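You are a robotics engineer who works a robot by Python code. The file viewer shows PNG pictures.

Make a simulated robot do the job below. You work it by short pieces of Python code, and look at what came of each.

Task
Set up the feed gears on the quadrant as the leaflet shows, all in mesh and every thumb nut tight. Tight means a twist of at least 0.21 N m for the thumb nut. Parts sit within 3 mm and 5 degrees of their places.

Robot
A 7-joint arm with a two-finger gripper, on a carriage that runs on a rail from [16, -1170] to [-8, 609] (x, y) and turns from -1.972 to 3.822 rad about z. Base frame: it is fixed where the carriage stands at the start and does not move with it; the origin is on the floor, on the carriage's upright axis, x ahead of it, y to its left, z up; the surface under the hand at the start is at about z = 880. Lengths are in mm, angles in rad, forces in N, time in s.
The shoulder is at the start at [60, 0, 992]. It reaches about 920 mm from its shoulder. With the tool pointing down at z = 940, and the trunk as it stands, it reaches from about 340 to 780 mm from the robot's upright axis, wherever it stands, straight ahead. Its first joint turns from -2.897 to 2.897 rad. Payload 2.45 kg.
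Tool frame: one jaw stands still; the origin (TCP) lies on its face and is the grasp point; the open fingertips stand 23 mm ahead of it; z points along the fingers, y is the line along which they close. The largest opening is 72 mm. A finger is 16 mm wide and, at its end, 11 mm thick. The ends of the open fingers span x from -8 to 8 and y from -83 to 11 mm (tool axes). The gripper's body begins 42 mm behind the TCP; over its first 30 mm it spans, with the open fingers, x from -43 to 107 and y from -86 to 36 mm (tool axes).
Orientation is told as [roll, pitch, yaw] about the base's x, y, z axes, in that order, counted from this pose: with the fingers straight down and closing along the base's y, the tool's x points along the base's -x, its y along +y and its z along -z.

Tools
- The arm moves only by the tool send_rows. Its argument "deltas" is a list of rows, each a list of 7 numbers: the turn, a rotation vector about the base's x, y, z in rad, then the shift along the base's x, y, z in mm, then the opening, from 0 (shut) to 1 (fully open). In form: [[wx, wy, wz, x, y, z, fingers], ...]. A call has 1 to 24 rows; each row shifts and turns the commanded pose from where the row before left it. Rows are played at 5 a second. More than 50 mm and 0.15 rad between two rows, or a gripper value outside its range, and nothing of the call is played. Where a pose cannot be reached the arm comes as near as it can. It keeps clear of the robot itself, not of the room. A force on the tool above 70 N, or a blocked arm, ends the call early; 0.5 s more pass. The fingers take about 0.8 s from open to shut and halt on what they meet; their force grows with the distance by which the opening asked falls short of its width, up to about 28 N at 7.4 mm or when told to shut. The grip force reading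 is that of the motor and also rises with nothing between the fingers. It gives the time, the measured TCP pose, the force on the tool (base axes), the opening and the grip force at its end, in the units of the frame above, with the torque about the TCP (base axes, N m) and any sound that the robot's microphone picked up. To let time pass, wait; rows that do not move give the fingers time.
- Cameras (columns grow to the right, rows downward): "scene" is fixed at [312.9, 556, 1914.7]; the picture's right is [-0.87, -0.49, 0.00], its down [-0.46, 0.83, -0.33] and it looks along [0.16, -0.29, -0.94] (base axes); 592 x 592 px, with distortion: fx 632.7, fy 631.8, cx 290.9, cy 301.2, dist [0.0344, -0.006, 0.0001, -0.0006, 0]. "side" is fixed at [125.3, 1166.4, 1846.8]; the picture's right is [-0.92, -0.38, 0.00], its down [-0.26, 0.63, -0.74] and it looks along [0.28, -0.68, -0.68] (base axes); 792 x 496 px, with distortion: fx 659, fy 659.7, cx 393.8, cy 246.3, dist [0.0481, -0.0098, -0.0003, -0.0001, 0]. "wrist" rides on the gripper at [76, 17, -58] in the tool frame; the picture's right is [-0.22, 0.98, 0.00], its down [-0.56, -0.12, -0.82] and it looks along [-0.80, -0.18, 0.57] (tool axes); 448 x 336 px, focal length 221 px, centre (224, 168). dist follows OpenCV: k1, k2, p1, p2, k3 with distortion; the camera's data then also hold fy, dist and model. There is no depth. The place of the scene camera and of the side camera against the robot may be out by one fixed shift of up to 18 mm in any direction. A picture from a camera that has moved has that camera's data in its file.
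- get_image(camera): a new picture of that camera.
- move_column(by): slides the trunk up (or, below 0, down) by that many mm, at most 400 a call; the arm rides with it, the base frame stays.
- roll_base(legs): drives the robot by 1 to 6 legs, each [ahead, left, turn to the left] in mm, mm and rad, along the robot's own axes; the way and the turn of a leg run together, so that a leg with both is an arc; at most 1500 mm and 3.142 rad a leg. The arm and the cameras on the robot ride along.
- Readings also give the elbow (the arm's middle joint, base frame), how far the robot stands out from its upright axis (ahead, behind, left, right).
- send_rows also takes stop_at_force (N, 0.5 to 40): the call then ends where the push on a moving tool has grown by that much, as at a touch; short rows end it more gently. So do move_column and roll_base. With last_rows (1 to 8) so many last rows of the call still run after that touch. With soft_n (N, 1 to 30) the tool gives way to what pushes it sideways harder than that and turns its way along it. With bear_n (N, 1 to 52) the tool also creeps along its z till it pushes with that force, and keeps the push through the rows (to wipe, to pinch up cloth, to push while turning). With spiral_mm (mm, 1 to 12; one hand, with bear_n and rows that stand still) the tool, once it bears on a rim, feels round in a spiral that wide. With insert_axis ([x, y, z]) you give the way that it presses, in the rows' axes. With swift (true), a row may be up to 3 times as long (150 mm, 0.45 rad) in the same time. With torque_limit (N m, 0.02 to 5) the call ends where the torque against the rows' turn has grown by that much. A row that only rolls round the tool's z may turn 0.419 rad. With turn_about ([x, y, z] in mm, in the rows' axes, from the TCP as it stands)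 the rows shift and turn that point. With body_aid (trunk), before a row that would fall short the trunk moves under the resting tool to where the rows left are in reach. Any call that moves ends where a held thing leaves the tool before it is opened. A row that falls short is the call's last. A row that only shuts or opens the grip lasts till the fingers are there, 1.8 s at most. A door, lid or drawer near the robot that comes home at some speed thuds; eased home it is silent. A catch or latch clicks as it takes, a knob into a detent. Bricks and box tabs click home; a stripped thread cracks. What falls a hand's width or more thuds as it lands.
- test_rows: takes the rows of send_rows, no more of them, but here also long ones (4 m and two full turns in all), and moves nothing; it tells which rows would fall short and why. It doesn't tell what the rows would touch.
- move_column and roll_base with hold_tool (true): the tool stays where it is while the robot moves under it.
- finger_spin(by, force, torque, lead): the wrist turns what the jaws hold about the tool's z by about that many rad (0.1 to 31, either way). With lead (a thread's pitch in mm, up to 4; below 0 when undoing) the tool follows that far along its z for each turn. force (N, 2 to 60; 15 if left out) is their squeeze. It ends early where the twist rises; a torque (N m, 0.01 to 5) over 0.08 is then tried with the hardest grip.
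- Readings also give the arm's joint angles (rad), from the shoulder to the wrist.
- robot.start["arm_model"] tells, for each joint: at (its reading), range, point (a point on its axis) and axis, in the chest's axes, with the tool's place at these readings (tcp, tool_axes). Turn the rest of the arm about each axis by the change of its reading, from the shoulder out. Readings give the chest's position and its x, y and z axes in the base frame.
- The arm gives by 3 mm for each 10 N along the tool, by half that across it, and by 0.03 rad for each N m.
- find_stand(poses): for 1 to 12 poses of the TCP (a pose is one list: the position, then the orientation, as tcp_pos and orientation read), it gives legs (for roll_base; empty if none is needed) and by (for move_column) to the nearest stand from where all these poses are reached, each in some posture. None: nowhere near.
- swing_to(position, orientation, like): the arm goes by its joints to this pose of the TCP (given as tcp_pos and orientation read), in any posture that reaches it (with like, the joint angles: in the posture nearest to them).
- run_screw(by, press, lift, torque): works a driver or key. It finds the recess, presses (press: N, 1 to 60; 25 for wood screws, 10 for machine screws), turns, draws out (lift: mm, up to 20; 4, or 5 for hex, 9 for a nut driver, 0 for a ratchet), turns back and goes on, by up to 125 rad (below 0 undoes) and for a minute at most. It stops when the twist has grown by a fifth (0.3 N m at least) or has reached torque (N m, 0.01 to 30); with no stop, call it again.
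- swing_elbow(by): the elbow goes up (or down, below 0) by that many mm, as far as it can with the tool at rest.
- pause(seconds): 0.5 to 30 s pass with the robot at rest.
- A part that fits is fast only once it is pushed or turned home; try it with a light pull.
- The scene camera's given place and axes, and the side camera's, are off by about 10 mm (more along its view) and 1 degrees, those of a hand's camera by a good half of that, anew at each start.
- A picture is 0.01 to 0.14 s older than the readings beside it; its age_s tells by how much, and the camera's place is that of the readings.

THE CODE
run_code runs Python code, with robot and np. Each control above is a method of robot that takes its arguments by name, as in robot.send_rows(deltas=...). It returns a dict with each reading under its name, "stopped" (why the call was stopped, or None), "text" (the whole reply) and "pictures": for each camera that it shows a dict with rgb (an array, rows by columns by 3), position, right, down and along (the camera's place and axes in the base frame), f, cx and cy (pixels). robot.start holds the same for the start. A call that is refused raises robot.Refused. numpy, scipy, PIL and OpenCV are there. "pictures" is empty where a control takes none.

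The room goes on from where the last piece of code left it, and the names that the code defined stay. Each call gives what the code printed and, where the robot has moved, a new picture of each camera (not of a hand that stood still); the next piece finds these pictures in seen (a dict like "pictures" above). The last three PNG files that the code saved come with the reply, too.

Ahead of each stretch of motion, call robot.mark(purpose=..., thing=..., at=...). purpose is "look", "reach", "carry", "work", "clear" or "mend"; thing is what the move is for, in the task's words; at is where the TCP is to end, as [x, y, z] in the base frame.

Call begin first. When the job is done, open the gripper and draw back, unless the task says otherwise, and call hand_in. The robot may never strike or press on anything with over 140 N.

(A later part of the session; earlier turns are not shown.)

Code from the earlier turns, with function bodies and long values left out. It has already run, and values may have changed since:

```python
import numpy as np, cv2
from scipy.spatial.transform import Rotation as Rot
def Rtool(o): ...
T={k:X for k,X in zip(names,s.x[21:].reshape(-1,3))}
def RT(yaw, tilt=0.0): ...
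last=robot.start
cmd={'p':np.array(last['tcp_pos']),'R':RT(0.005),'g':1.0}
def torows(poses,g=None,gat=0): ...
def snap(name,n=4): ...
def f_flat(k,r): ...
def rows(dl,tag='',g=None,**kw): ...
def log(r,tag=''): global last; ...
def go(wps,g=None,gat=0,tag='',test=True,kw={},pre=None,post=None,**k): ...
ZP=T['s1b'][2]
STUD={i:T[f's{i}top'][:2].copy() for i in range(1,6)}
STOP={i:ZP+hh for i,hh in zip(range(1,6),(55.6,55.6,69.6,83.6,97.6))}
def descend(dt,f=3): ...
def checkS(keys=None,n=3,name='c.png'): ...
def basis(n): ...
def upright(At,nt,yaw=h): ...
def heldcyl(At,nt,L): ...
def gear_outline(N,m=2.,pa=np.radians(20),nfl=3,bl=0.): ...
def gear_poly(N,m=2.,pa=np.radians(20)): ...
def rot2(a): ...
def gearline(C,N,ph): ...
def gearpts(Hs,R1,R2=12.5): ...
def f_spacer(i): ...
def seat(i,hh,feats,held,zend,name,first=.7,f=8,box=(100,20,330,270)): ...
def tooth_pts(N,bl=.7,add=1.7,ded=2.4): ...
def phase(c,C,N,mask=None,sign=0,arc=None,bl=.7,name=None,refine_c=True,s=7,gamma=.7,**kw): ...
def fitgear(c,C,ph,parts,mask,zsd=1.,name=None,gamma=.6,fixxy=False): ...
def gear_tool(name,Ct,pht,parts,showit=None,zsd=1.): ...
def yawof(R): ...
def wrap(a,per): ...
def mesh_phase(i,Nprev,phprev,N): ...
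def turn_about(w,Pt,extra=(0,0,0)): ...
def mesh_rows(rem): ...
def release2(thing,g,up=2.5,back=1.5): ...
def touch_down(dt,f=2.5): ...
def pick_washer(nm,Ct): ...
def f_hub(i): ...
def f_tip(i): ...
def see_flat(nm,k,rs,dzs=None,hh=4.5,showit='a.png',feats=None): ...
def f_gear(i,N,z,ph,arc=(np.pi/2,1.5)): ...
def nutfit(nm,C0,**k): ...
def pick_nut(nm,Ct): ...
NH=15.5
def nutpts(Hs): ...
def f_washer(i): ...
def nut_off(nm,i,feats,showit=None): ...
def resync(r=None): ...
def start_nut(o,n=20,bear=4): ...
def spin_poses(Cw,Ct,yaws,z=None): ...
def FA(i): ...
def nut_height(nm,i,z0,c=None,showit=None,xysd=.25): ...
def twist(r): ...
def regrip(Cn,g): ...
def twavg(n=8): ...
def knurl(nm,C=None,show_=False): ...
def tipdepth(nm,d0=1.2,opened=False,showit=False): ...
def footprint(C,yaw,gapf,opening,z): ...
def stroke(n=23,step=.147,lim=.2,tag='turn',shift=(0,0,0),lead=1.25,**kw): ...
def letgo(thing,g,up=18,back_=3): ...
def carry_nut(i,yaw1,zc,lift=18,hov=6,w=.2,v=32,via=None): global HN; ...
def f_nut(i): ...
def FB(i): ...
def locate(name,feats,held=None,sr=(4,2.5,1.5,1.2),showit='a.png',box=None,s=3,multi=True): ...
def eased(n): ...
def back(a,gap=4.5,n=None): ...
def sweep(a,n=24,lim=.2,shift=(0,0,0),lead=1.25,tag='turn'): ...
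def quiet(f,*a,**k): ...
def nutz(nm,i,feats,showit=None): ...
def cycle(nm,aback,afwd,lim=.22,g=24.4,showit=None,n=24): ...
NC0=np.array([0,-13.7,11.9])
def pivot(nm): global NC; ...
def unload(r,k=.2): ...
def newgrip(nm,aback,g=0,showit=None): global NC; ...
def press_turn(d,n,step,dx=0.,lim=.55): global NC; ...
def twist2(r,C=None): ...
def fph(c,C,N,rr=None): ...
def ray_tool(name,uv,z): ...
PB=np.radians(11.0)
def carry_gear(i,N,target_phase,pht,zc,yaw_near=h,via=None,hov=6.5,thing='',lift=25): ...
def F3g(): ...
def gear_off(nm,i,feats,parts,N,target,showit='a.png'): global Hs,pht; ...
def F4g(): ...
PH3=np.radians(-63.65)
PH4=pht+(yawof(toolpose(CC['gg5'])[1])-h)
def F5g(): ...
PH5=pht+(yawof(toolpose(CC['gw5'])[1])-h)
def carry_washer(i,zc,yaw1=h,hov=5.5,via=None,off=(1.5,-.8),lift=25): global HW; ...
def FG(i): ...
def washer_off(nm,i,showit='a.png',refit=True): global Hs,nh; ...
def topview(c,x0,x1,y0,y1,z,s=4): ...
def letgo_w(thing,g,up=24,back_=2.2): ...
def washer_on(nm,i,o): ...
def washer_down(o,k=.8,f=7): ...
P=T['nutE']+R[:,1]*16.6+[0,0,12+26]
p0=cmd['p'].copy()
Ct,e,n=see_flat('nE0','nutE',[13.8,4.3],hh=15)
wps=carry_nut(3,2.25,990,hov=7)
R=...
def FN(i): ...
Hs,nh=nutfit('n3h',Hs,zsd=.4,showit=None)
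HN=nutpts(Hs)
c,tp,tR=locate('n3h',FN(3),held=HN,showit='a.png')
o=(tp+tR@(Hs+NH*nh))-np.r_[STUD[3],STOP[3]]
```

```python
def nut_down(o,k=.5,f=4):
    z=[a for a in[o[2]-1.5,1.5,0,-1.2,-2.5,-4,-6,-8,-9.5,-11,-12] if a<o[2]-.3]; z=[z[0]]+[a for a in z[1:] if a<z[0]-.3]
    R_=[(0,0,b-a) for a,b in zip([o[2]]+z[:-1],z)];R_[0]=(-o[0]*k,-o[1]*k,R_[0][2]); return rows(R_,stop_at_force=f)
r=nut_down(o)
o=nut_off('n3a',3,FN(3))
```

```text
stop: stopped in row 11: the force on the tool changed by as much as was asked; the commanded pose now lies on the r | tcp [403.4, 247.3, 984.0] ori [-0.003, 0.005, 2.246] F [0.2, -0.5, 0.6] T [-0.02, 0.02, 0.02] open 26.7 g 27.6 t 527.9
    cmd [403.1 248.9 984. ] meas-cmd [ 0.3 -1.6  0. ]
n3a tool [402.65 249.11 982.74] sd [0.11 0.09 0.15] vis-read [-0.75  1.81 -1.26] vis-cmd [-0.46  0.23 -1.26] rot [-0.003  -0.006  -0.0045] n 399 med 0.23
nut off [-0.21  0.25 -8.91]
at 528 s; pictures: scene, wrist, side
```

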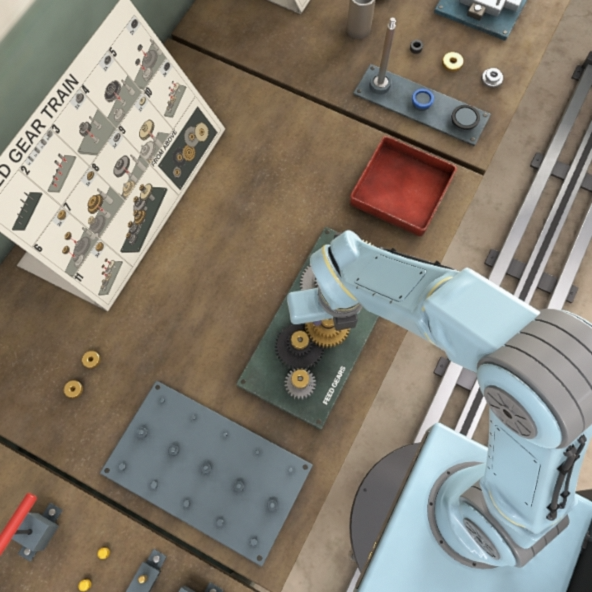

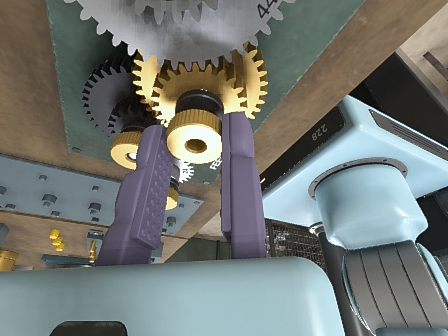

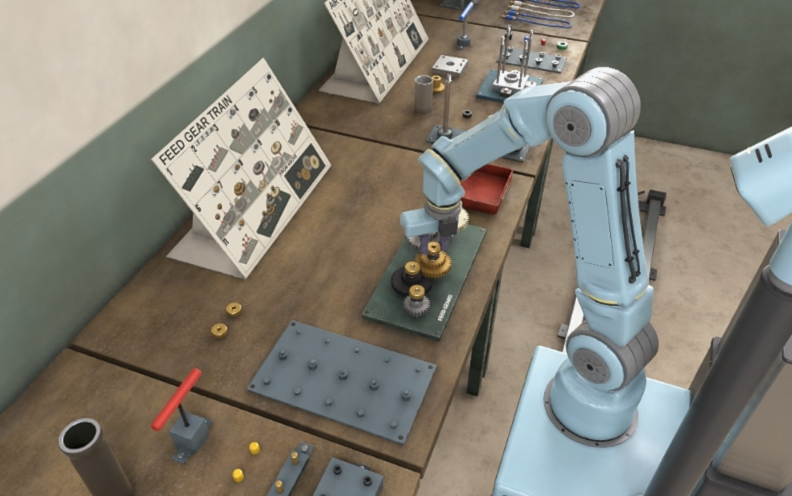

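```python
robot.mark(purpose='work',thing='thumb nut on stud 3',at=(np.r_[STUD[3],STOP[3]-10+NH]-RT(-3.45)@Hs).round(1).tolist())
NC=np.array([(Hs[0]-.54)/2,-13.6,12.3])
r,a=sweep(5.7,lim=.22,shift=(0,0,-1.2))
o=nutz('n3s0',3,FN(3))
```

```text
turn stop: None | tcp [410.0, 244.7, 981.0] ori [-0.003, 0.004, 2.828] F [4.6, 3.4, 0.3] T [0.08, -0.11, 0.0] open 26.7 g 27.8 t 533.8
    turned 5.7 twist 0.048 q7 2.042 elbow [262.6, 483.5, 1329.1] meas-cmd [ 0.2 -0.1 -0.7]
n3s0 in hand [ -0.42 -13.55  12.58] nut bottom vs tip [  0.15   0.1  -10.3 ]
at 534 s; pictures: scene, wrist, side
```

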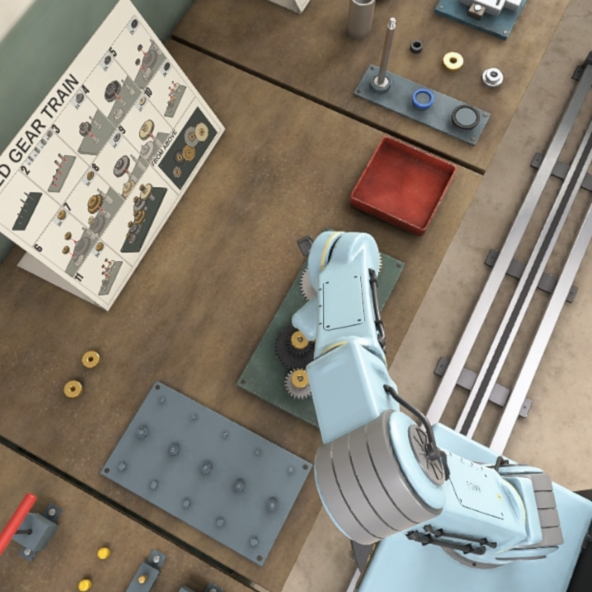

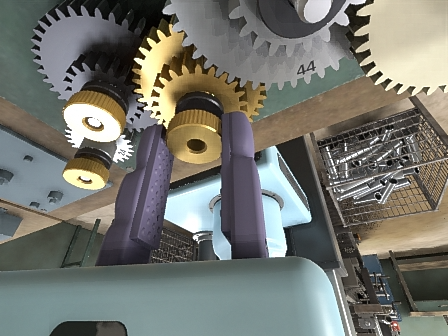

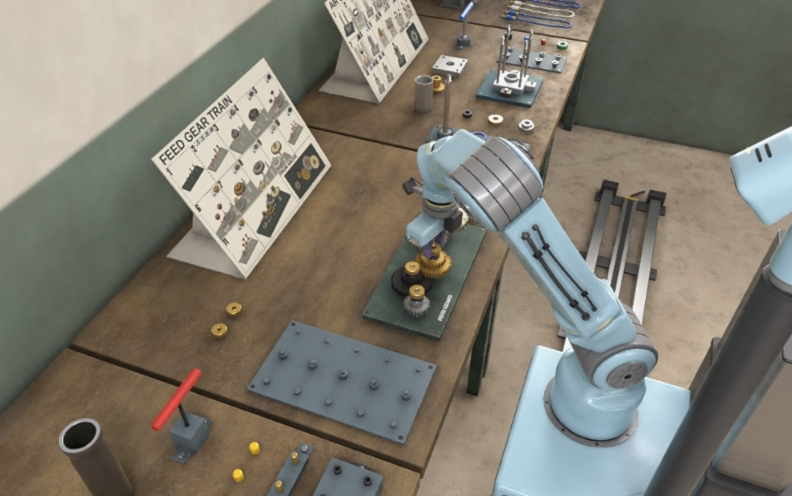

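```python
def cyc(nm,i,aback,afwd,g=24.4,lim=.22,n=24):
    r=newgrip(nm,aback,g=g)
    r,a=sweep(afwd,n=n,lim=lim,shift=unload(r))
    o=nutz(nm+'s',i,FN(i)); return r,o
r,o=cyc('n3b1',3,5.65,5.7)
assert not r['stopped'] and o[2]<-10.9
r,o=cyc('n3b2',3,5.7,5.7)
```

```text
back stop: None | tcp [397.7, 245.9, 982.2] ori [0.002, 0.005, 2.204] F [0.1, -0.2, -0.6] T [0.01, -0.01, -0.01] open 36.8 g 0.0 t 539.7
    cmd [399.  246.7 981.7] meas-cmd [-1.3 -0.8  0.5]
    q [0.468, 0.229, 0.063, 2.18, -0.25, 0.848, -2.803] elbow [172.6, 337.3, 1376.7]
in hand [ -0.61 -18.8   11.46] [-0.002 -0.     1.   ] dr [-0.28  0.92] med 0.17 109
grip stop: None | tcp [404.1, 250.3, 981.6] ori [0.002, 0.005, 2.204] F [1.4, 0.1, 0.5] T [0.03, -0.03, -0.01] open 27.7 g 9.7 t 540.8
    ['mean force: [0.51, 0.22, -0.12]']
    cmd [402.9 250.1 981.9] meas-cmd [ 1.2  0.2 -0.3]
in hand [ -0.04 -13.95  11.8 ] [-0.001 -0.     1.   ] dr [-0.3  0.9] med 0.19 96
turn stop: None | tcp [409.6, 243.2, 981.6] ori [-0.003, 0.006, 2.786] F [0.3, 0.0, -0.4] T [-0.04, -0.03, 0.05] open 27.7 g 9.9 t 546.1
    turned 5.7 twist 0.054 q7 2.086 elbow [263.3, 482.9, 1329.2] meas-cmd [ 0.2 -2.1  0.8]
n3b1s in hand [  0.1  -13.96  13.01] nut bottom vs tip [  0.24   0.15 -11.31]
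back stop: None | tcp [398.0, 244.6, 984.7] ori [0.001, 0.003, 2.202] F [-0.4, 0.5, 0.3] T [-0.03, -0.02, -0.01] open 37.5 g 0.1 t 551.6
    cmd [399.4 247.5 980.8] meas-cmd [-1.4 -2.9  3.9]
    q [0.478, 0.223, 0.073, 2.18, -0.255, 0.857, -2.806] elbow [171.6, 341.3, 1378.2]
in hand [  2.29 -18.78  12.85] [ 0.002 -0.     1.   ] dr [-0.61  0.78] med 0.19 107
grip stop: None | tcp [403.6, 247.9, 983.3] ori [0.001, 0.005, 2.204] F [0.3, 0.5, -0.5] T [-0.04, 0.04, 0.01] open 27.2 g 10.8 t 552.9
    ['mean force: [0.4, 0.95, -0.08]']
    cmd [404.4 249.2 980.3] meas-cmd [-0.8 -1.3  3. ]
in hand [  0.18 -13.58  13.01] [0.001 0.    1.   ] dr [-0.43  0.86] med 0.24 92
turn stop: None | tcp [409.6, 244.2, 981.0] ori [-0.006, -0.001, 2.792] F [-5.3, 6.5, 1.3] T [0.1, 0.14, 0.09] open 27.6 g 11.7 t 558.1
    turned 5.7 twist -0.009 q7 2.056 elbow [268.1, 485.5, 1327.1] meas-cmd [-1.1 -0.4  1.9]
n3b2s in hand [  0.59 -13.88  13.83] nut bottom vs tip [  0.39  -0.06 -12.26]
at 558 s; pictures: scene, wrist, side
```

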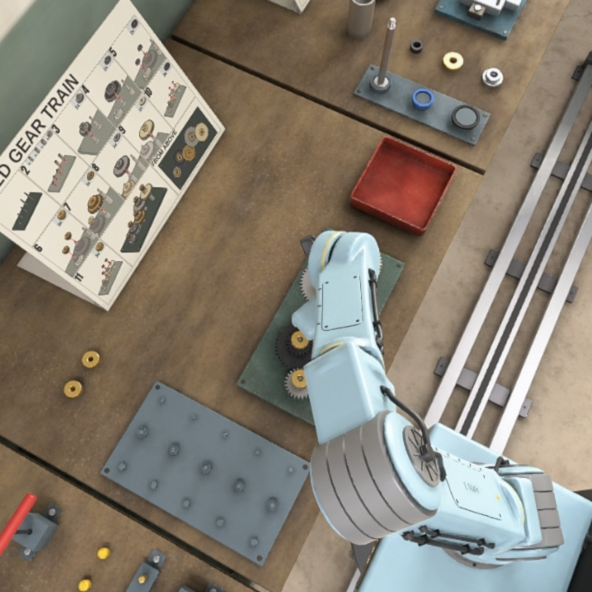

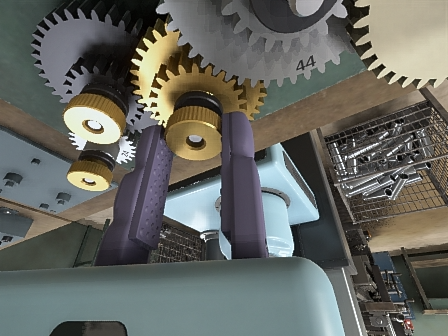

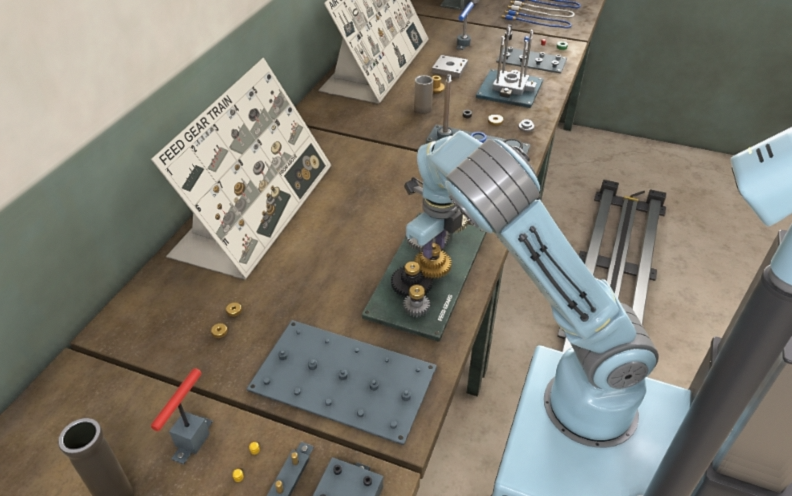

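```python
def back(a,gap=4.5,n=None,dz=0.):
    ctr=cmd['p']+cmd['R']@NC; n=n or min(23,int(np.ceil(a/.22+1.2))); g=(28.2+2*gap)/72; Ct=np.array([0,-13.8-gap,NC[2]]); Rc=cmd['R']
    ts=np.cumsum(eased(n))
    ps=[(ctr+[0,0,dz*t]-Rot.from_rotvec([0,0,t*a]).as_matrix()@Rc@Ct,Rot.from_rotvec([0,0,t*a]).as_matrix()@Rc) for t in ts]
    R_=[[0,0,0,0,0,0,g]]+torows(ps,g=g*72)
    t=robot.test_rows(deltas=R_)['text']; assert 'every row is in reach' in t,t
    r=rows(R_,tag='back',swift=True); print('    q',r['joint angles'],'elbow',r['elbow']); return r
def newgrip(nm,aback,g=0,showit=None,dz=0.):
    global NC
    r=back(aback,dz=dz); NC=NC0.copy()
    snap(nm); Cn,nn=nutfit(nm,[0,-18.3,12],usey=False,sr=(5,3,2,1.5,1),showit=showit)
    assert abs(Cn[0])<3.5 and -21.5<Cn[1]<-15.2 and 9<Cn[2]<15,Cn
    r=regrip(Cn,g); assert 25.5<r['opening']<29
    pivot(nm+'g'); return r
def cyc(nm,i,aback,afwd,g=24.4,lim=.22,n=24,dz=0.,showit=None):
    r=newgrip(nm,aback,g=g,dz=dz,showit=showit)
    r,a=sweep(afwd,n=n,lim=lim,shift=unload(r))
    o=nutz(nm+'s',i,FN(i)); return r,o
r,o=cyc('n3b3',3,5.7,6.2,dz=-1.3,showit='c.png'); print(tipdepth('n3b3s',2.3)[0])
```

```text
back stop: None | tcp [401.7, 244.8, 979.9] ori [0.0, 0.007, 2.21] F [0.0, -0.2, 0.1] T [-0.03, -0.02, -0.01] open 37.0 g 0.1 t 564.1
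    cmd [400.8 246.5 977.8] meas-cmd [ 0.9 -1.7  2.1]
    q [0.483, 0.236, 0.08, 2.175, -0.255, 0.845, -2.806] elbow [170.7, 337.7, 1376.5]
in hand [ -1.8  -17.24  11.77] [-0.002 -0.     1.   ] dr [-0.41  0.84] med 0.26 110
grip stop: None | tcp [404.1, 247.3, 980.9] ori [-0.001, 0.011, 2.201] F [4.8, 0.6, 0.3] T [-0.01, -0.03, -0.01] open 27.2 g 11.0 t 564.9
    ['mean force: [3.28, 0.21, -0.25]']
    cmd [402.9 249.6 977.9] meas-cmd [ 1.2 -2.3  3. ]
in hand [ -0.98 -13.67  11.93] [-0.002  0.     1.   ] dr [-0.36  0.88] med 0.23 92
turn stop: None | tcp [405.5, 247.5, 979.6] ori [-0.002, 0.003, 2.286] F [0.9, -2.1, 2.6] T [-0.08, 0.05, 0.0] open 27.2 g 10.7 t 570.1
    turned 6.2 twist 0.029 q7 2.412 elbow [286.8, 515.6, 1304.7] meas-cmd [ 1.2 -1.3  2.9]
n3b3s in hand [ -1.19 -13.67  12.59] nut bottom vs tip [  0.2   -0.13 -13.43]
[1.87330635 3.0822203 ]
at 570 s; pictures: scene, wrist, side, c.png
```

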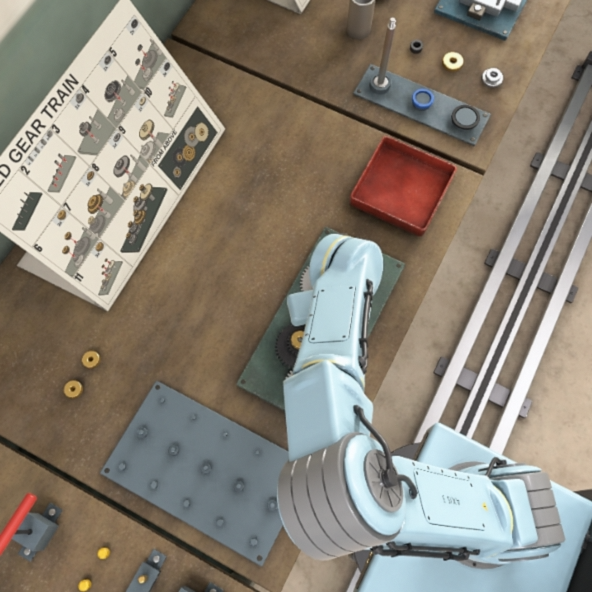

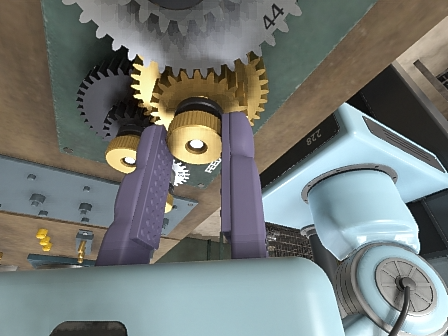

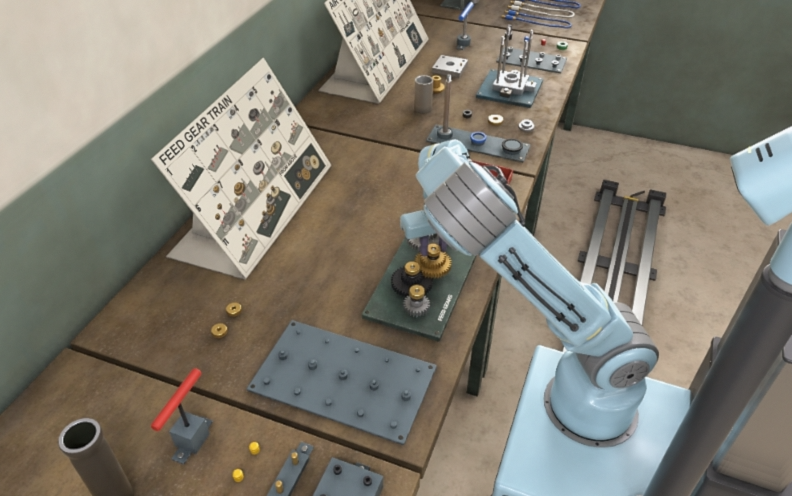

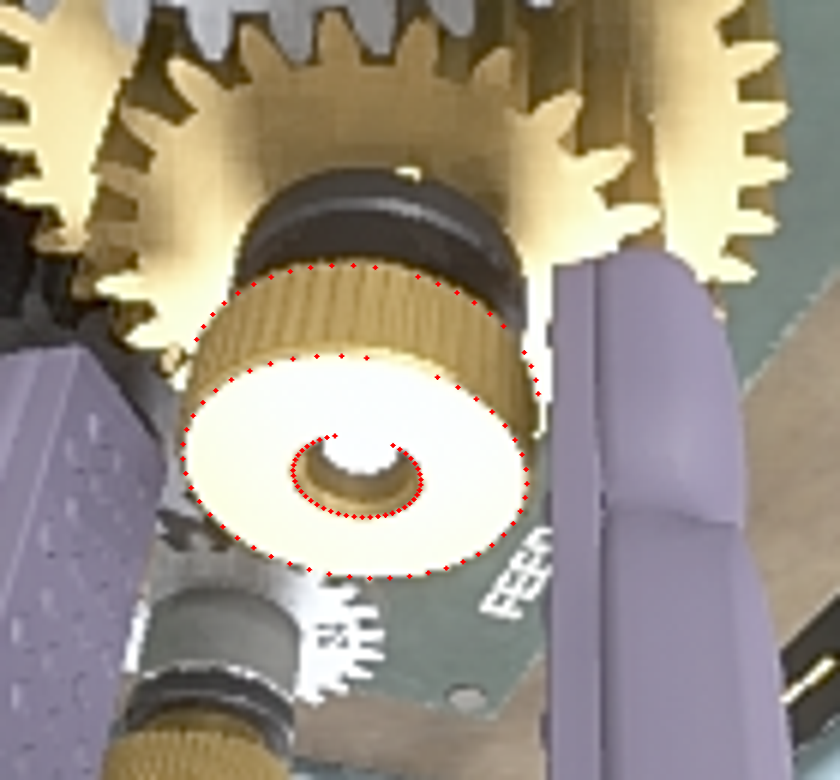

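```python
r,o=cyc('n3b4',3,6.2,4.3,g=0,lim=.2,n=22); print(tipdepth('n3b4s',1.5)[0])
```

```text
back stop: None | tcp [400.4, 246.1, 977.6] ori [0.002, 0.004, 2.207] F [-0.3, 0.9, -0.4] T [0.02, -0.01, 0.03] open 37.1 g 0.1 t 575.6
    cmd [399.2 247.7 976.7] meas-cmd [ 1.2 -1.6  0.9]
    q [0.499, 0.241, 0.098, 2.18, -0.258, 0.838, -2.794] elbow [176.3, 334.8, 1377.8]
in hand [ -1.6  -17.92  11.03] [-0.001 -0.     1.   ] dr [-0.26  0.9 ] med 0.22 105
grip stop: None | tcp [403.7, 250.8, 977.6] ori [0.0, 0.006, 2.209] F [2.4, 1.0, -0.1] T [0.02, -0.01, -0.01] open 26.7 g 27.9 t 576.5
    ['mean force: [3.04, 0.49, -0.6]']
    cmd [402.  251.1 977.1] meas-cmd [ 1.7 -0.3  0.5]
in hand [  0.38 -13.51  11.54] [-0.003 -0.     1.   ] dr [0.09 0.14] med 0.29 79
turn stop: stopped in row 10: the torque grew by the amount asked; the commanded pose is now the measured one | tcp [409.2, 269.2, 977.2] ori [0.004, 0.003, 0.401] F [0.7, 1.5, -0.2] T [0.07, 0.02, -0.08] open 26.7 g 27.4 t 579.6
    turned 1.8 twist -0.096 q7 -1.061 elbow [185.7, 367.9, 1373.4] meas-cmd [0. 0. 0.]
n3b4s in hand [  0.44 -13.59  11.61] nut bottom vs tip [  0.31   0.1  -14.57]
[1.72495302 3.20354544]
at 580 s; pictures: scene, wrist, side
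```

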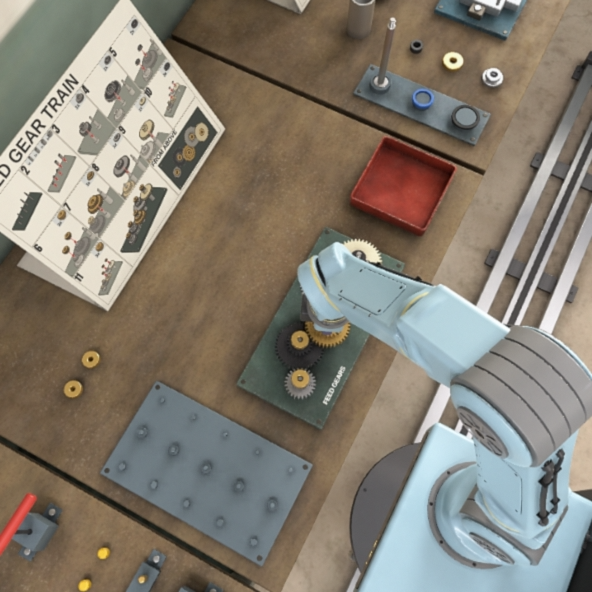

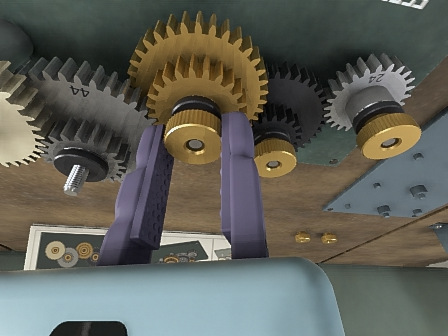

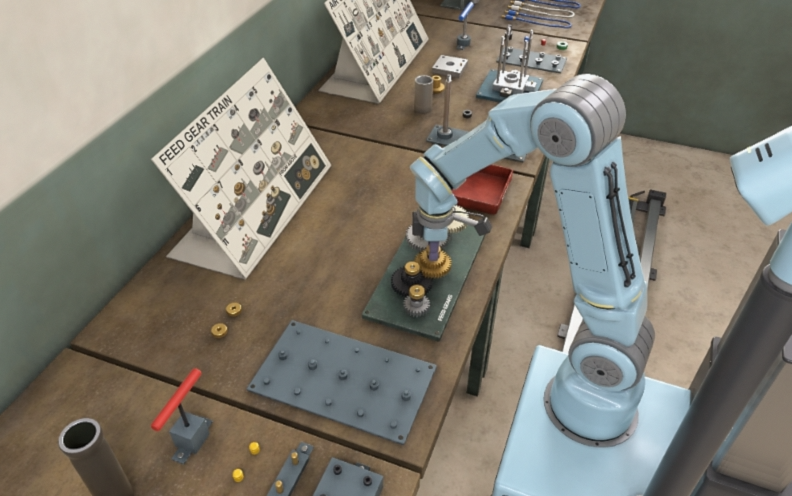

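```python
NC=np.array([.44,-13.6,11.6])
def tw_meas(r,nm):
    snap(nm); C,_=quiet(nutfit,nm,[0,-14,12],sr=(4,3,2,1.5,1),showit=None)
    b=Rtool(r['orientation'])@C/1000; F=np.array(r['contact_force']); t=r['ft_torque'][2]-(b[0]*F[1]-b[1]*F[0])
    print('    in hand',C.round(2),'F tool',(Rtool(r['orientation']).T@F).round(1),'twist',round(t,3),'tip depth',tipdepth(nm,1.4)[0].round(2)); return t
def tighten(d,n,step=.11,dx=None,lim=.55):
    global NC
    dx=d*.3 if dx is None else dx
    sh=cmd['R']@np.array([-dx,-d,0.]); r=rows([(*(sh*.6),),(*(sh*.4),)],tag='lean'); NC=NC+[dx,d,0]
    r,a=stroke(n=n,step=step,lim=lim,lead=.6); return r
r=tighten(3.2,15); tw_meas(r,'n3t1')
```

```text
lean stop: None | tcp [409.2, 269.2, 977.2] ori [0.004, 0.003, 0.401] F [-4.3, 7.2, 0.0] T [-0.06, -0.03, 0.0] open 26.7 g 28.0 t 580.1
    cmd [411.3 266.6 977.2] meas-cmd [-2.1  2.6  0. ]
turn stop: None | tcp [427.1, 261.9, 977.1] ori [0.005, 0.001, -1.241] F [7.1, 5.0, 0.3] T [0.08, -0.05, 0.18] open 26.7 g 27.6 t 584.3
    turned 1.65 twist 0.217 q7 0.393 elbow [214.4, 395.0, 1366.4] meas-cmd [2.8 3.5 0.1]
    in hand [ -0.81 -13.52  11.43] F tool [ 2.4  8.3 -0.3] twist 0.206 tip depth [1.5  3.05]
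at 584 s; pictures: scene, wrist, side
```

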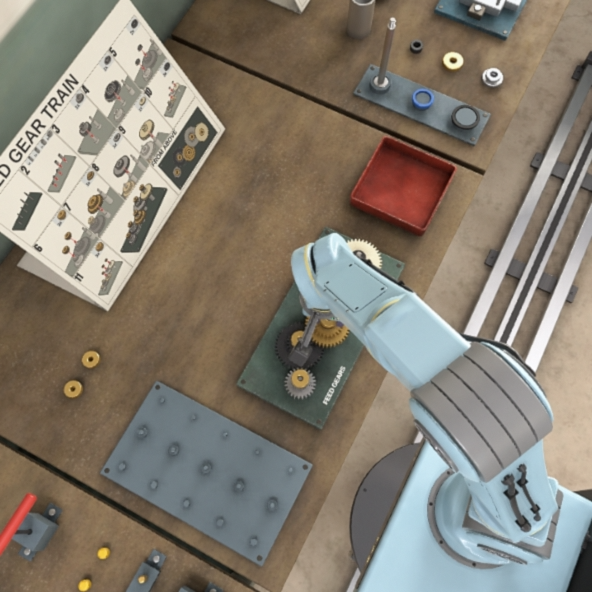

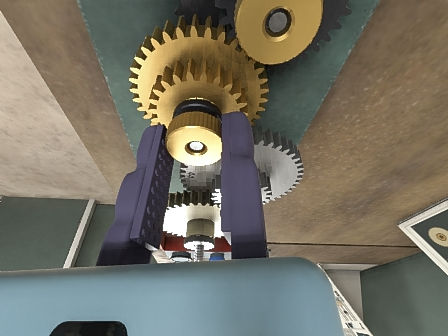

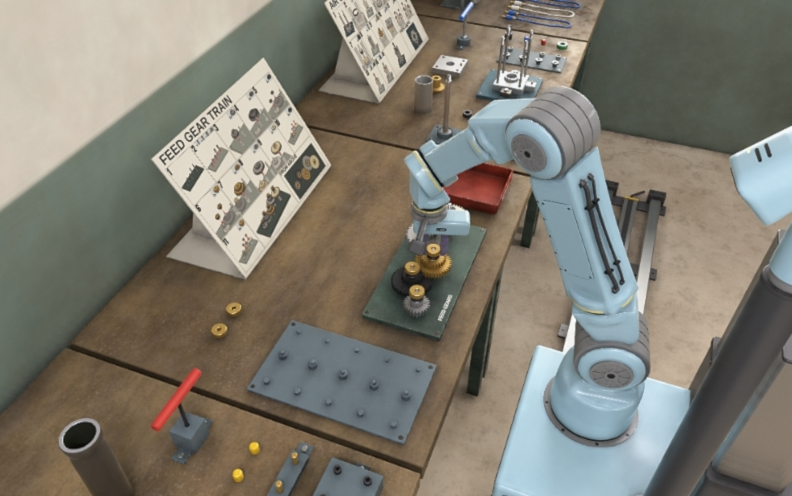

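```python
def turnrows(steps,lim=None,tag='turn'):
    R_=[[0,0,-s,0,0,0,float(cmd['g'])] for s in steps]; b=cmd['R']@NC; ctr=cmd['p']+b; a=sum(steps); t0=last['clock']
    r=log(robot.send_rows(deltas=R_,turn_about=b.tolist(),**(dict(torque_limit=lim) if lim else {})),tag)
    if r['stopped']: resync()
    else: cmd['R']=Rot.from_rotvec([0,0,-a]).as_matrix()@cmd['R']; cmd['p']=ctr-cmd['R']@NC
    print('    extra time',round(r['clock']-t0-.2*len(steps),2),'yaw lag',round(wrap(r['orientation'][2]-yawof(cmd['R']),2*np.pi),4)); return r
def lean(d,dx):
    global NC
    sh=cmd['R']@np.array([-dx,-d,0.]); r=rows([(*(sh*.6),),(*(sh*.4),)],tag='lean'); NC=NC+[dx,d,0]; return r
r=lean(2.6,.9)
r1=turnrows([.08,.1,.1,.1,.1,.06,.025,.014,.014])
r2=turnrows([.016,.014,.014])
tw_meas(r1,'n3t2'); tw_meas(r2,'n3t2')
```

```text
lean stop: None | tcp [427.1, 261.8, 977.1] ori [0.005, 0.0, -1.245] F [9.9, 10.0, 0.0] T [0.07, -0.07, 0.03] open 26.7 g 27.6 t 584.8
    cmd [422.1 256.8 977. ] meas-cmd [5.  5.  0.1]
turn stop: None | tcp [426.8, 253.5, 976.7] ori [0.015, 0.005, -1.824] F [17.1, 1.7, 0.5] T [-0.01, -0.22, 0.23] open 26.7 g 27.7 t 586.8
    extra time 0.2 yaw lag 0.018
turn stop: None | tcp [427.3, 253.3, 977.7] ori [0.014, 0.006, -1.875] F [16.5, -0.4, -0.1] T [-0.02, -0.25, 0.2] open 26.7 g 27.8 t 587.7
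    extra time 0.3 yaw lag 0.011
    in hand [  0.39 -13.54  11.37] F tool [ 5.9 16.1 -0.2] twist 0.317 tip depth [1.4  3.12]
    in hand [  0.4  -13.54  11.37] F tool [ 4.6 15.9  0.3] twist 0.268 tip depth [1.42 3.11]
at 588 s; pictures: scene, wrist, side
```

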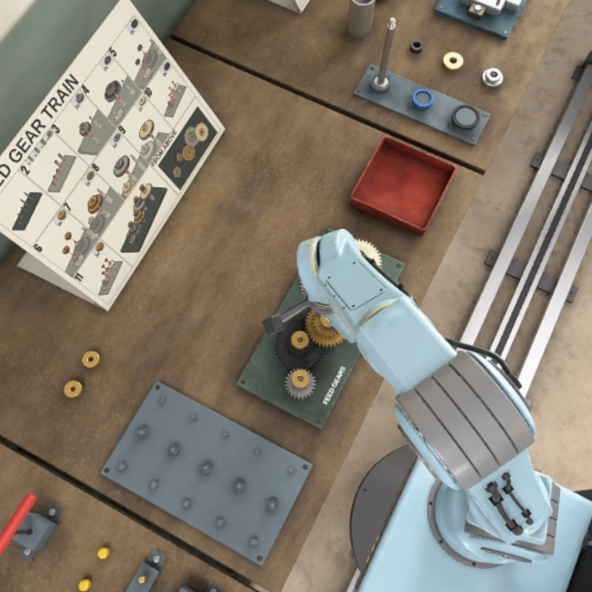

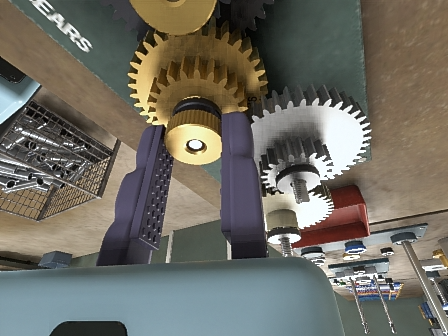

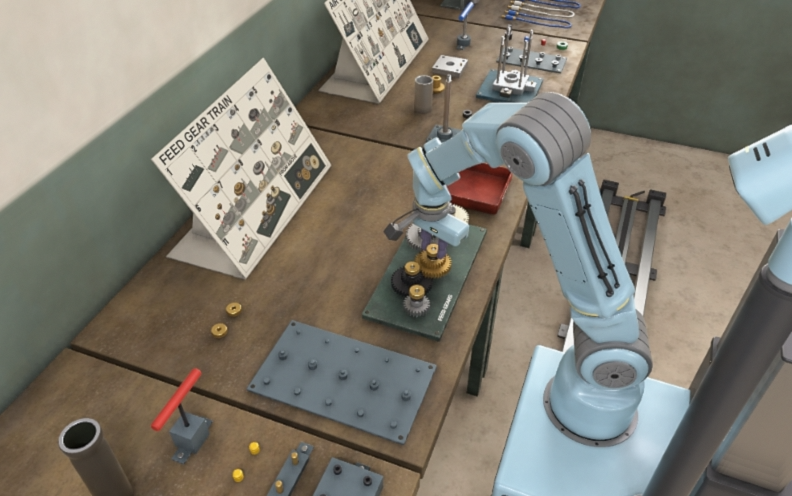

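```python
def unlean_letgo(thing,d,dx,g=40,up=22):
    sh=cmd['R']@np.array([dx,d,0.]);y=cmd['R'][:,1]
    robot.mark(purpose='clear',thing=thing,at=(cmd['p']+sh+y*3+[0,0,up]).round(1).tolist())
    # the opening is asked for while the side pressure comes off, so that the pads do not turn the nut back
    return rows([[0,0,0,*(y*d*.9)[:2],0,0],[0,0,0,0,0,0,g/72],[0,0,0,*(sh-y*d*.9+y*2)[:2],0,g/72],[0,0,0,*(y*1.2)[:2],up*.3,g/72],[0,0,0,0,0,up*.7,g/72]])
r=unlean_letgo('thumb nut on stud 3',5.8,1.86)
R=RT(-.9);C1=np.r_[STUD[1],STOP[1]+1.2];P=C1+R[:,1]*16.6+[0,0,12+22]
robot.mark(purpose='reach',thing='thumb nut on stud 1',at=(P-[0,0,22]).round(1).tolist())
p0=cmd['p'].copy()
r=go([(p0+[0,8,6],None),(np.r_[P[:2],1003],R),(P,R)],v=32,w=.14,blend=20)
snap('n1r0'); Ct,nt=nutfit('n1r0',[0,-16.6,34],usey=False,zsd=1.5,sr=(6,4,3,2,1.5,1),showit='c.png',box=(140,50,260,170))
```

```text
stop: None | tcp [430.9, 251.6, 1000.2] ori [0.001, 0.001, -1.883] F [0.6, -0.4, 0.1] T [-0.03, 0.02, -0.02] open 40.0 g 0.0 t 589.3
    cmd [429.8 250.9 999. ] meas-cmd [1.1 0.7 1.2]
 stop: None | tcp [420.7, 375.5, 985.3] ori [-0.001, -0.002, -0.899] F [-0.5, -0.8, 0.7] T [0.01, 0.0, 0.0] open 40.0 g 0.0 t 591.6
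    cmd [420.6 373.8 984.9] meas-cmd [0.1 1.7 0.4]
    q [-0.38, 0.232, -0.508, 2.197, -0.066, 0.867, 0.445] trunk [-475.0, 115.0]
in hand [ -1.28 -16.77  33.35] [-0. -0.  1.] dr [ 0.1  -0.21] med 0.18 106
at 592 s; pictures: scene, wrist, side, c.png
```

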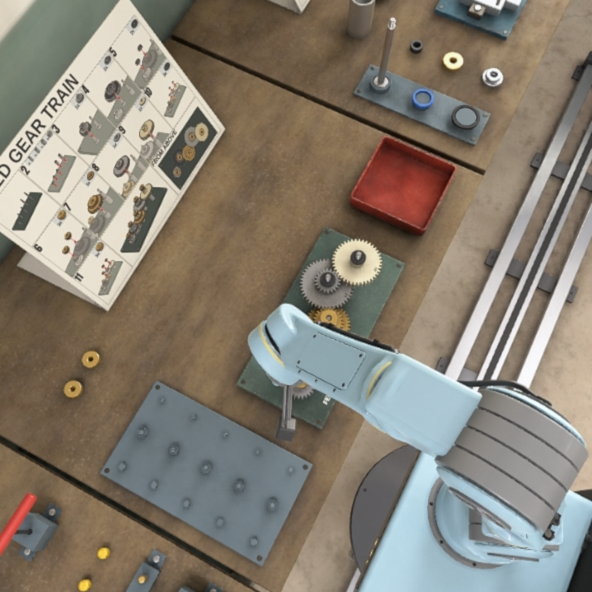

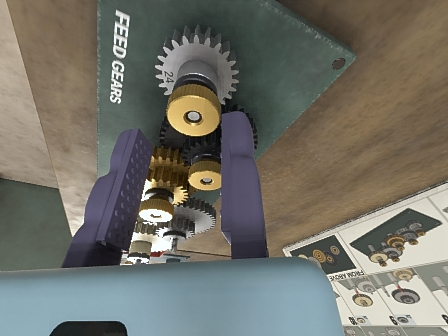

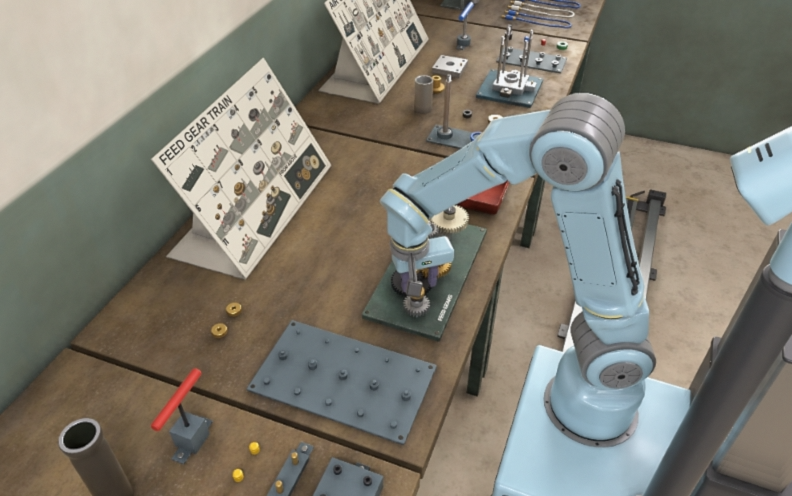

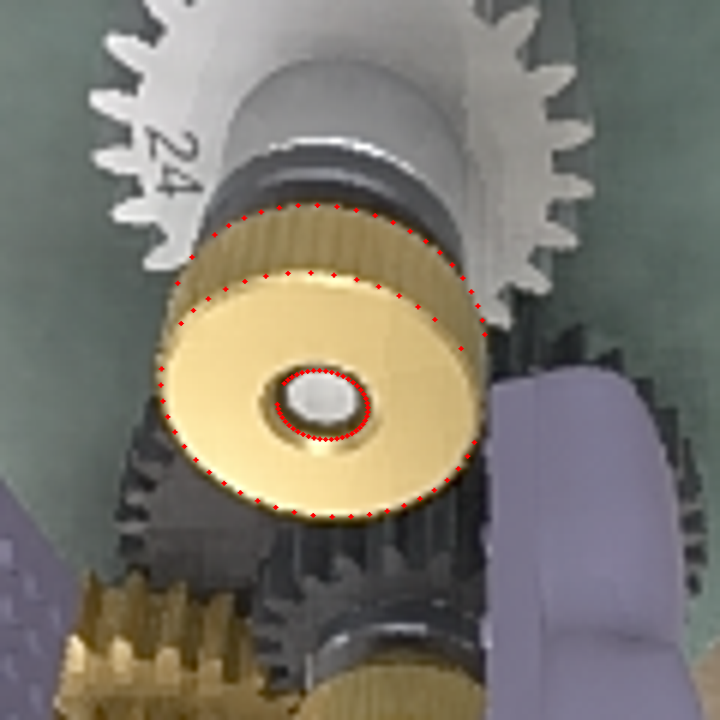

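```python
r=descend((Ct[0]*.5,Ct[1]+17,Ct[2]-12)); assert not r['stopped']
snap('n1r1'); Cn,nn=nutfit('n1r1',[0,-17,12],usey=False,sr=(5,3,2,1.5,1),showit=None)
assert abs(Cn[0])<2.5 and -20<Cn[1]<-14.2 and 10<Cn[2]<14
robot.mark(purpose='work',thing='thumb nut on stud 1',at=(C1-RT(-1.6)@NC0).round(1).tolist())
NC=NC0.copy(); r=regrip(Cn,0); pivot('n1r2')
Ft=Rtool(r['orientation']).T@np.array(unload(r,1.));print(Ft.round(1))
d_=5.8-Ft[1]/2.8; dx_=1.8-Ft[0]/2.8
r=lean(d_,dx_)
r1=turnrows([.08,.1,.1,.1,.1,.1,.06,.025,.014,.014]); tw_meas(r1,'n1r3')
```

```text
stop: None | tcp [421.3, 373.8, 964.4] ori [-0.002, -0.005, -0.901] F [0.9, -0.3, 0.7] T [-0.01, -0.01, 0.01] open 40.0 g 0.1 t 593.1
    cmd [421.2 373.4 963.5] meas-cmd [0.1 0.4 0.9]
in hand [ -0.69 -17.03  12.16] [-0.001 -0.     1.   ] dr [ 0.11 -0.17] med 0.2 104
grip stop: None | tcp [419.4, 370.3, 963.3] ori [-0.004, -0.003, -0.901] F [-3.4, -1.1, 2.9] T [-0.03, 0.06, -0.03] open 26.7 g 27.3 t 594.0
    ['mean force: [-2.92, -0.91, 1.91]']
    cmd [418.9 371.  963.4] meas-cmd [ 0.5 -0.7 -0.1]
in hand [ -0.09 -13.52  11.66] [-0. -0.  1.] dr [ 0.11 -0.07] med 0.21 97
[ 1.1 -2.9  0. ]
lean stop: None | tcp [419.2, 370.2, 963.3] ori [0.001, -0.002, -0.899] F [13.7, 10.9, 0.2] T [0.06, -0.03, -0.04] open 26.7 g 28.2 t 594.6
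    cmd [414.4 365.6 963.4] meas-cmd [ 4.8  4.6 -0.1]
turn stop: None | tcp [422.4, 364.3, 964.0] ori [0.013, -0.002, -1.579] F [18.2, 5.8, 0.2] T [0.05, -0.22, 0.16] open 26.7 g 27.6 t 596.9
    extra time 0.3 yaw lag 0.014
    in hand [ -1.14 -13.51  12.12] F tool [ 5.9 18.2  0. ] twist 0.218 tip depth [1.27 3.04]
at 597 s; pictures: scene, wrist, side
```

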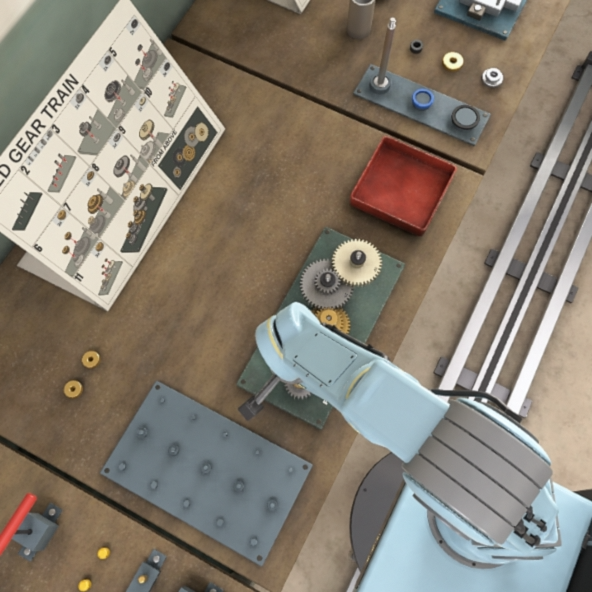

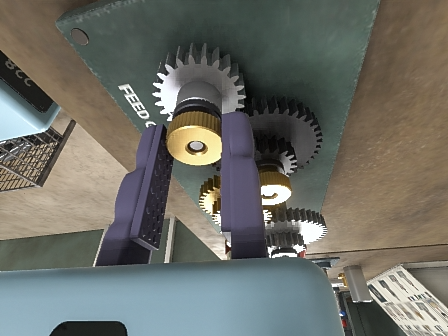

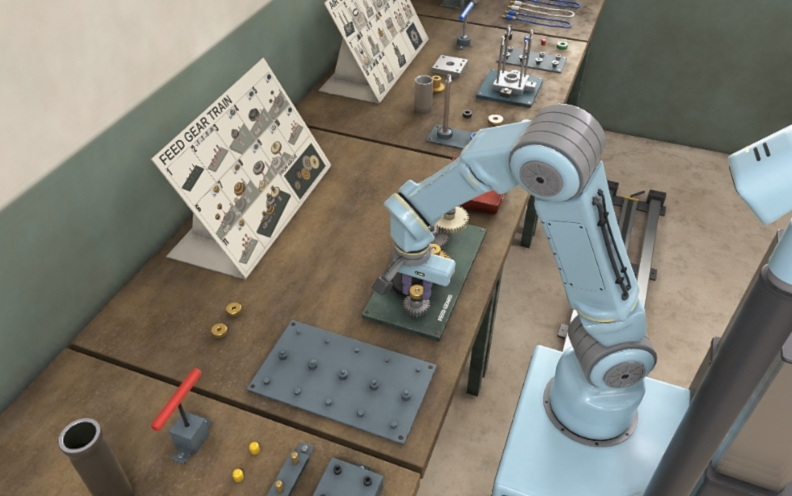

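```python
r2=turnrows([.06,.08,.06]); tw_meas(r2,'n1r4')
```

```text
turn stop: None | tcp [421.9, 360.2, 964.2] ori [0.012, 0.001, -1.779] F [19.8, 3.4, 0.9] T [0.01, -0.31, 0.16] open 26.7 g 28.2 t 597.8
    extra time 0.3 yaw lag 0.014
    in hand [ -0.76 -13.47  12.  ] F tool [ 7.4 18.7 -0.7] twist 0.245 tip depth [1.49 3.08]
at 598 s; pictures: scene, wrist, side
```

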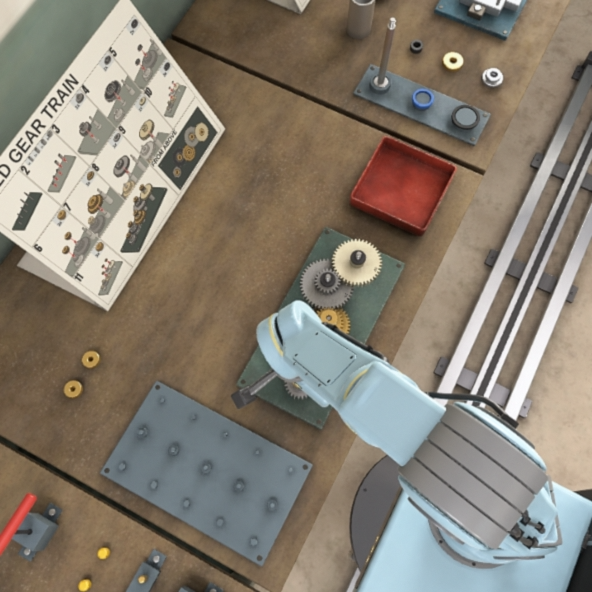

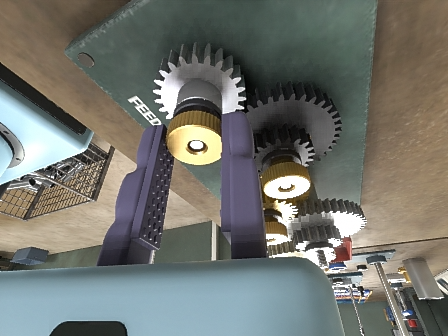

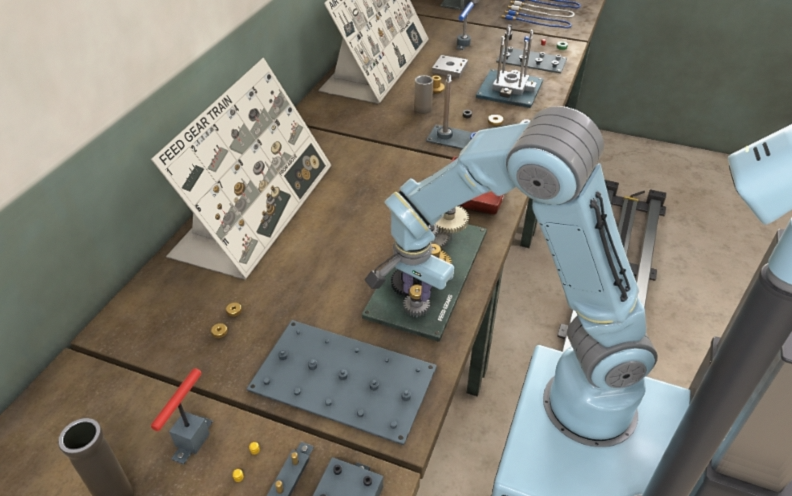

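```python
r=unlean_letgo('thumb nut on stud 1',d_,dx_)
Sn,Dn=checkS(['nutA','nutB'])
R=RT(.45);P=T['nutA']+R[:,1]*16.6+[0,0,12+26]+[1,0,1]
robot.mark(purpose='reach',thing='thumb nut for stud 4',at=(P-[0,0,26]).round(1).tolist())
p0=cmd['p'].copy();y0=yawof(cmd['R'])
wps=[(p0+[12,6,10],None),(np.r_[p0[:2]*.25+P[:2]*.75+[0,10],995],RT(.45*.85+y0*.15)),(np.r_[P[:2],P[2]+26],R),(P,R)]
r=go(wps,v=38,w=.145,blend=28)
Ct,e,n=see_flat('nA0','nutA',[13.8,4.3],hh=15)
```

```text
stop: None | tcp [425.9, 358.3, 986.0] ori [-0.003, -0.003, -1.788] F [-0.2, 0.3, 0.5] T [0.03, -0.01, 0.02] open 39.5 g 0.0 t 599.4
    cmd [424.7 358.9 985.4] meas-cmd [ 1.2 -0.6  0.6]
{'nutA': [1.0, 1.0], 'nutB': [1.0, 1.0]}
 stop: None | tcp [732.5, 506.4, 936.0] ori [-0.001, 0.002, 0.46] F [-0.4, 0.9, -0.4] T [-0.01, -0.01, 0.01] open 39.5 g 0.0 t 603.6
    cmd [731.1 506.5 934.9] meas-cmd [ 1.4 -0.1  1.1]
    q [-0.182, 1.018, -0.068, 0.848, -0.386, 1.52, -0.766] trunk [-475.0, 115.0]
nutA [741.08 489.69 895.91] map [737.3 491.6 895.9] e 0.21 119 tool [ -0.25 -17.38  38.71]
at 604 s; pictures: scene, wrist, side, a.png
```

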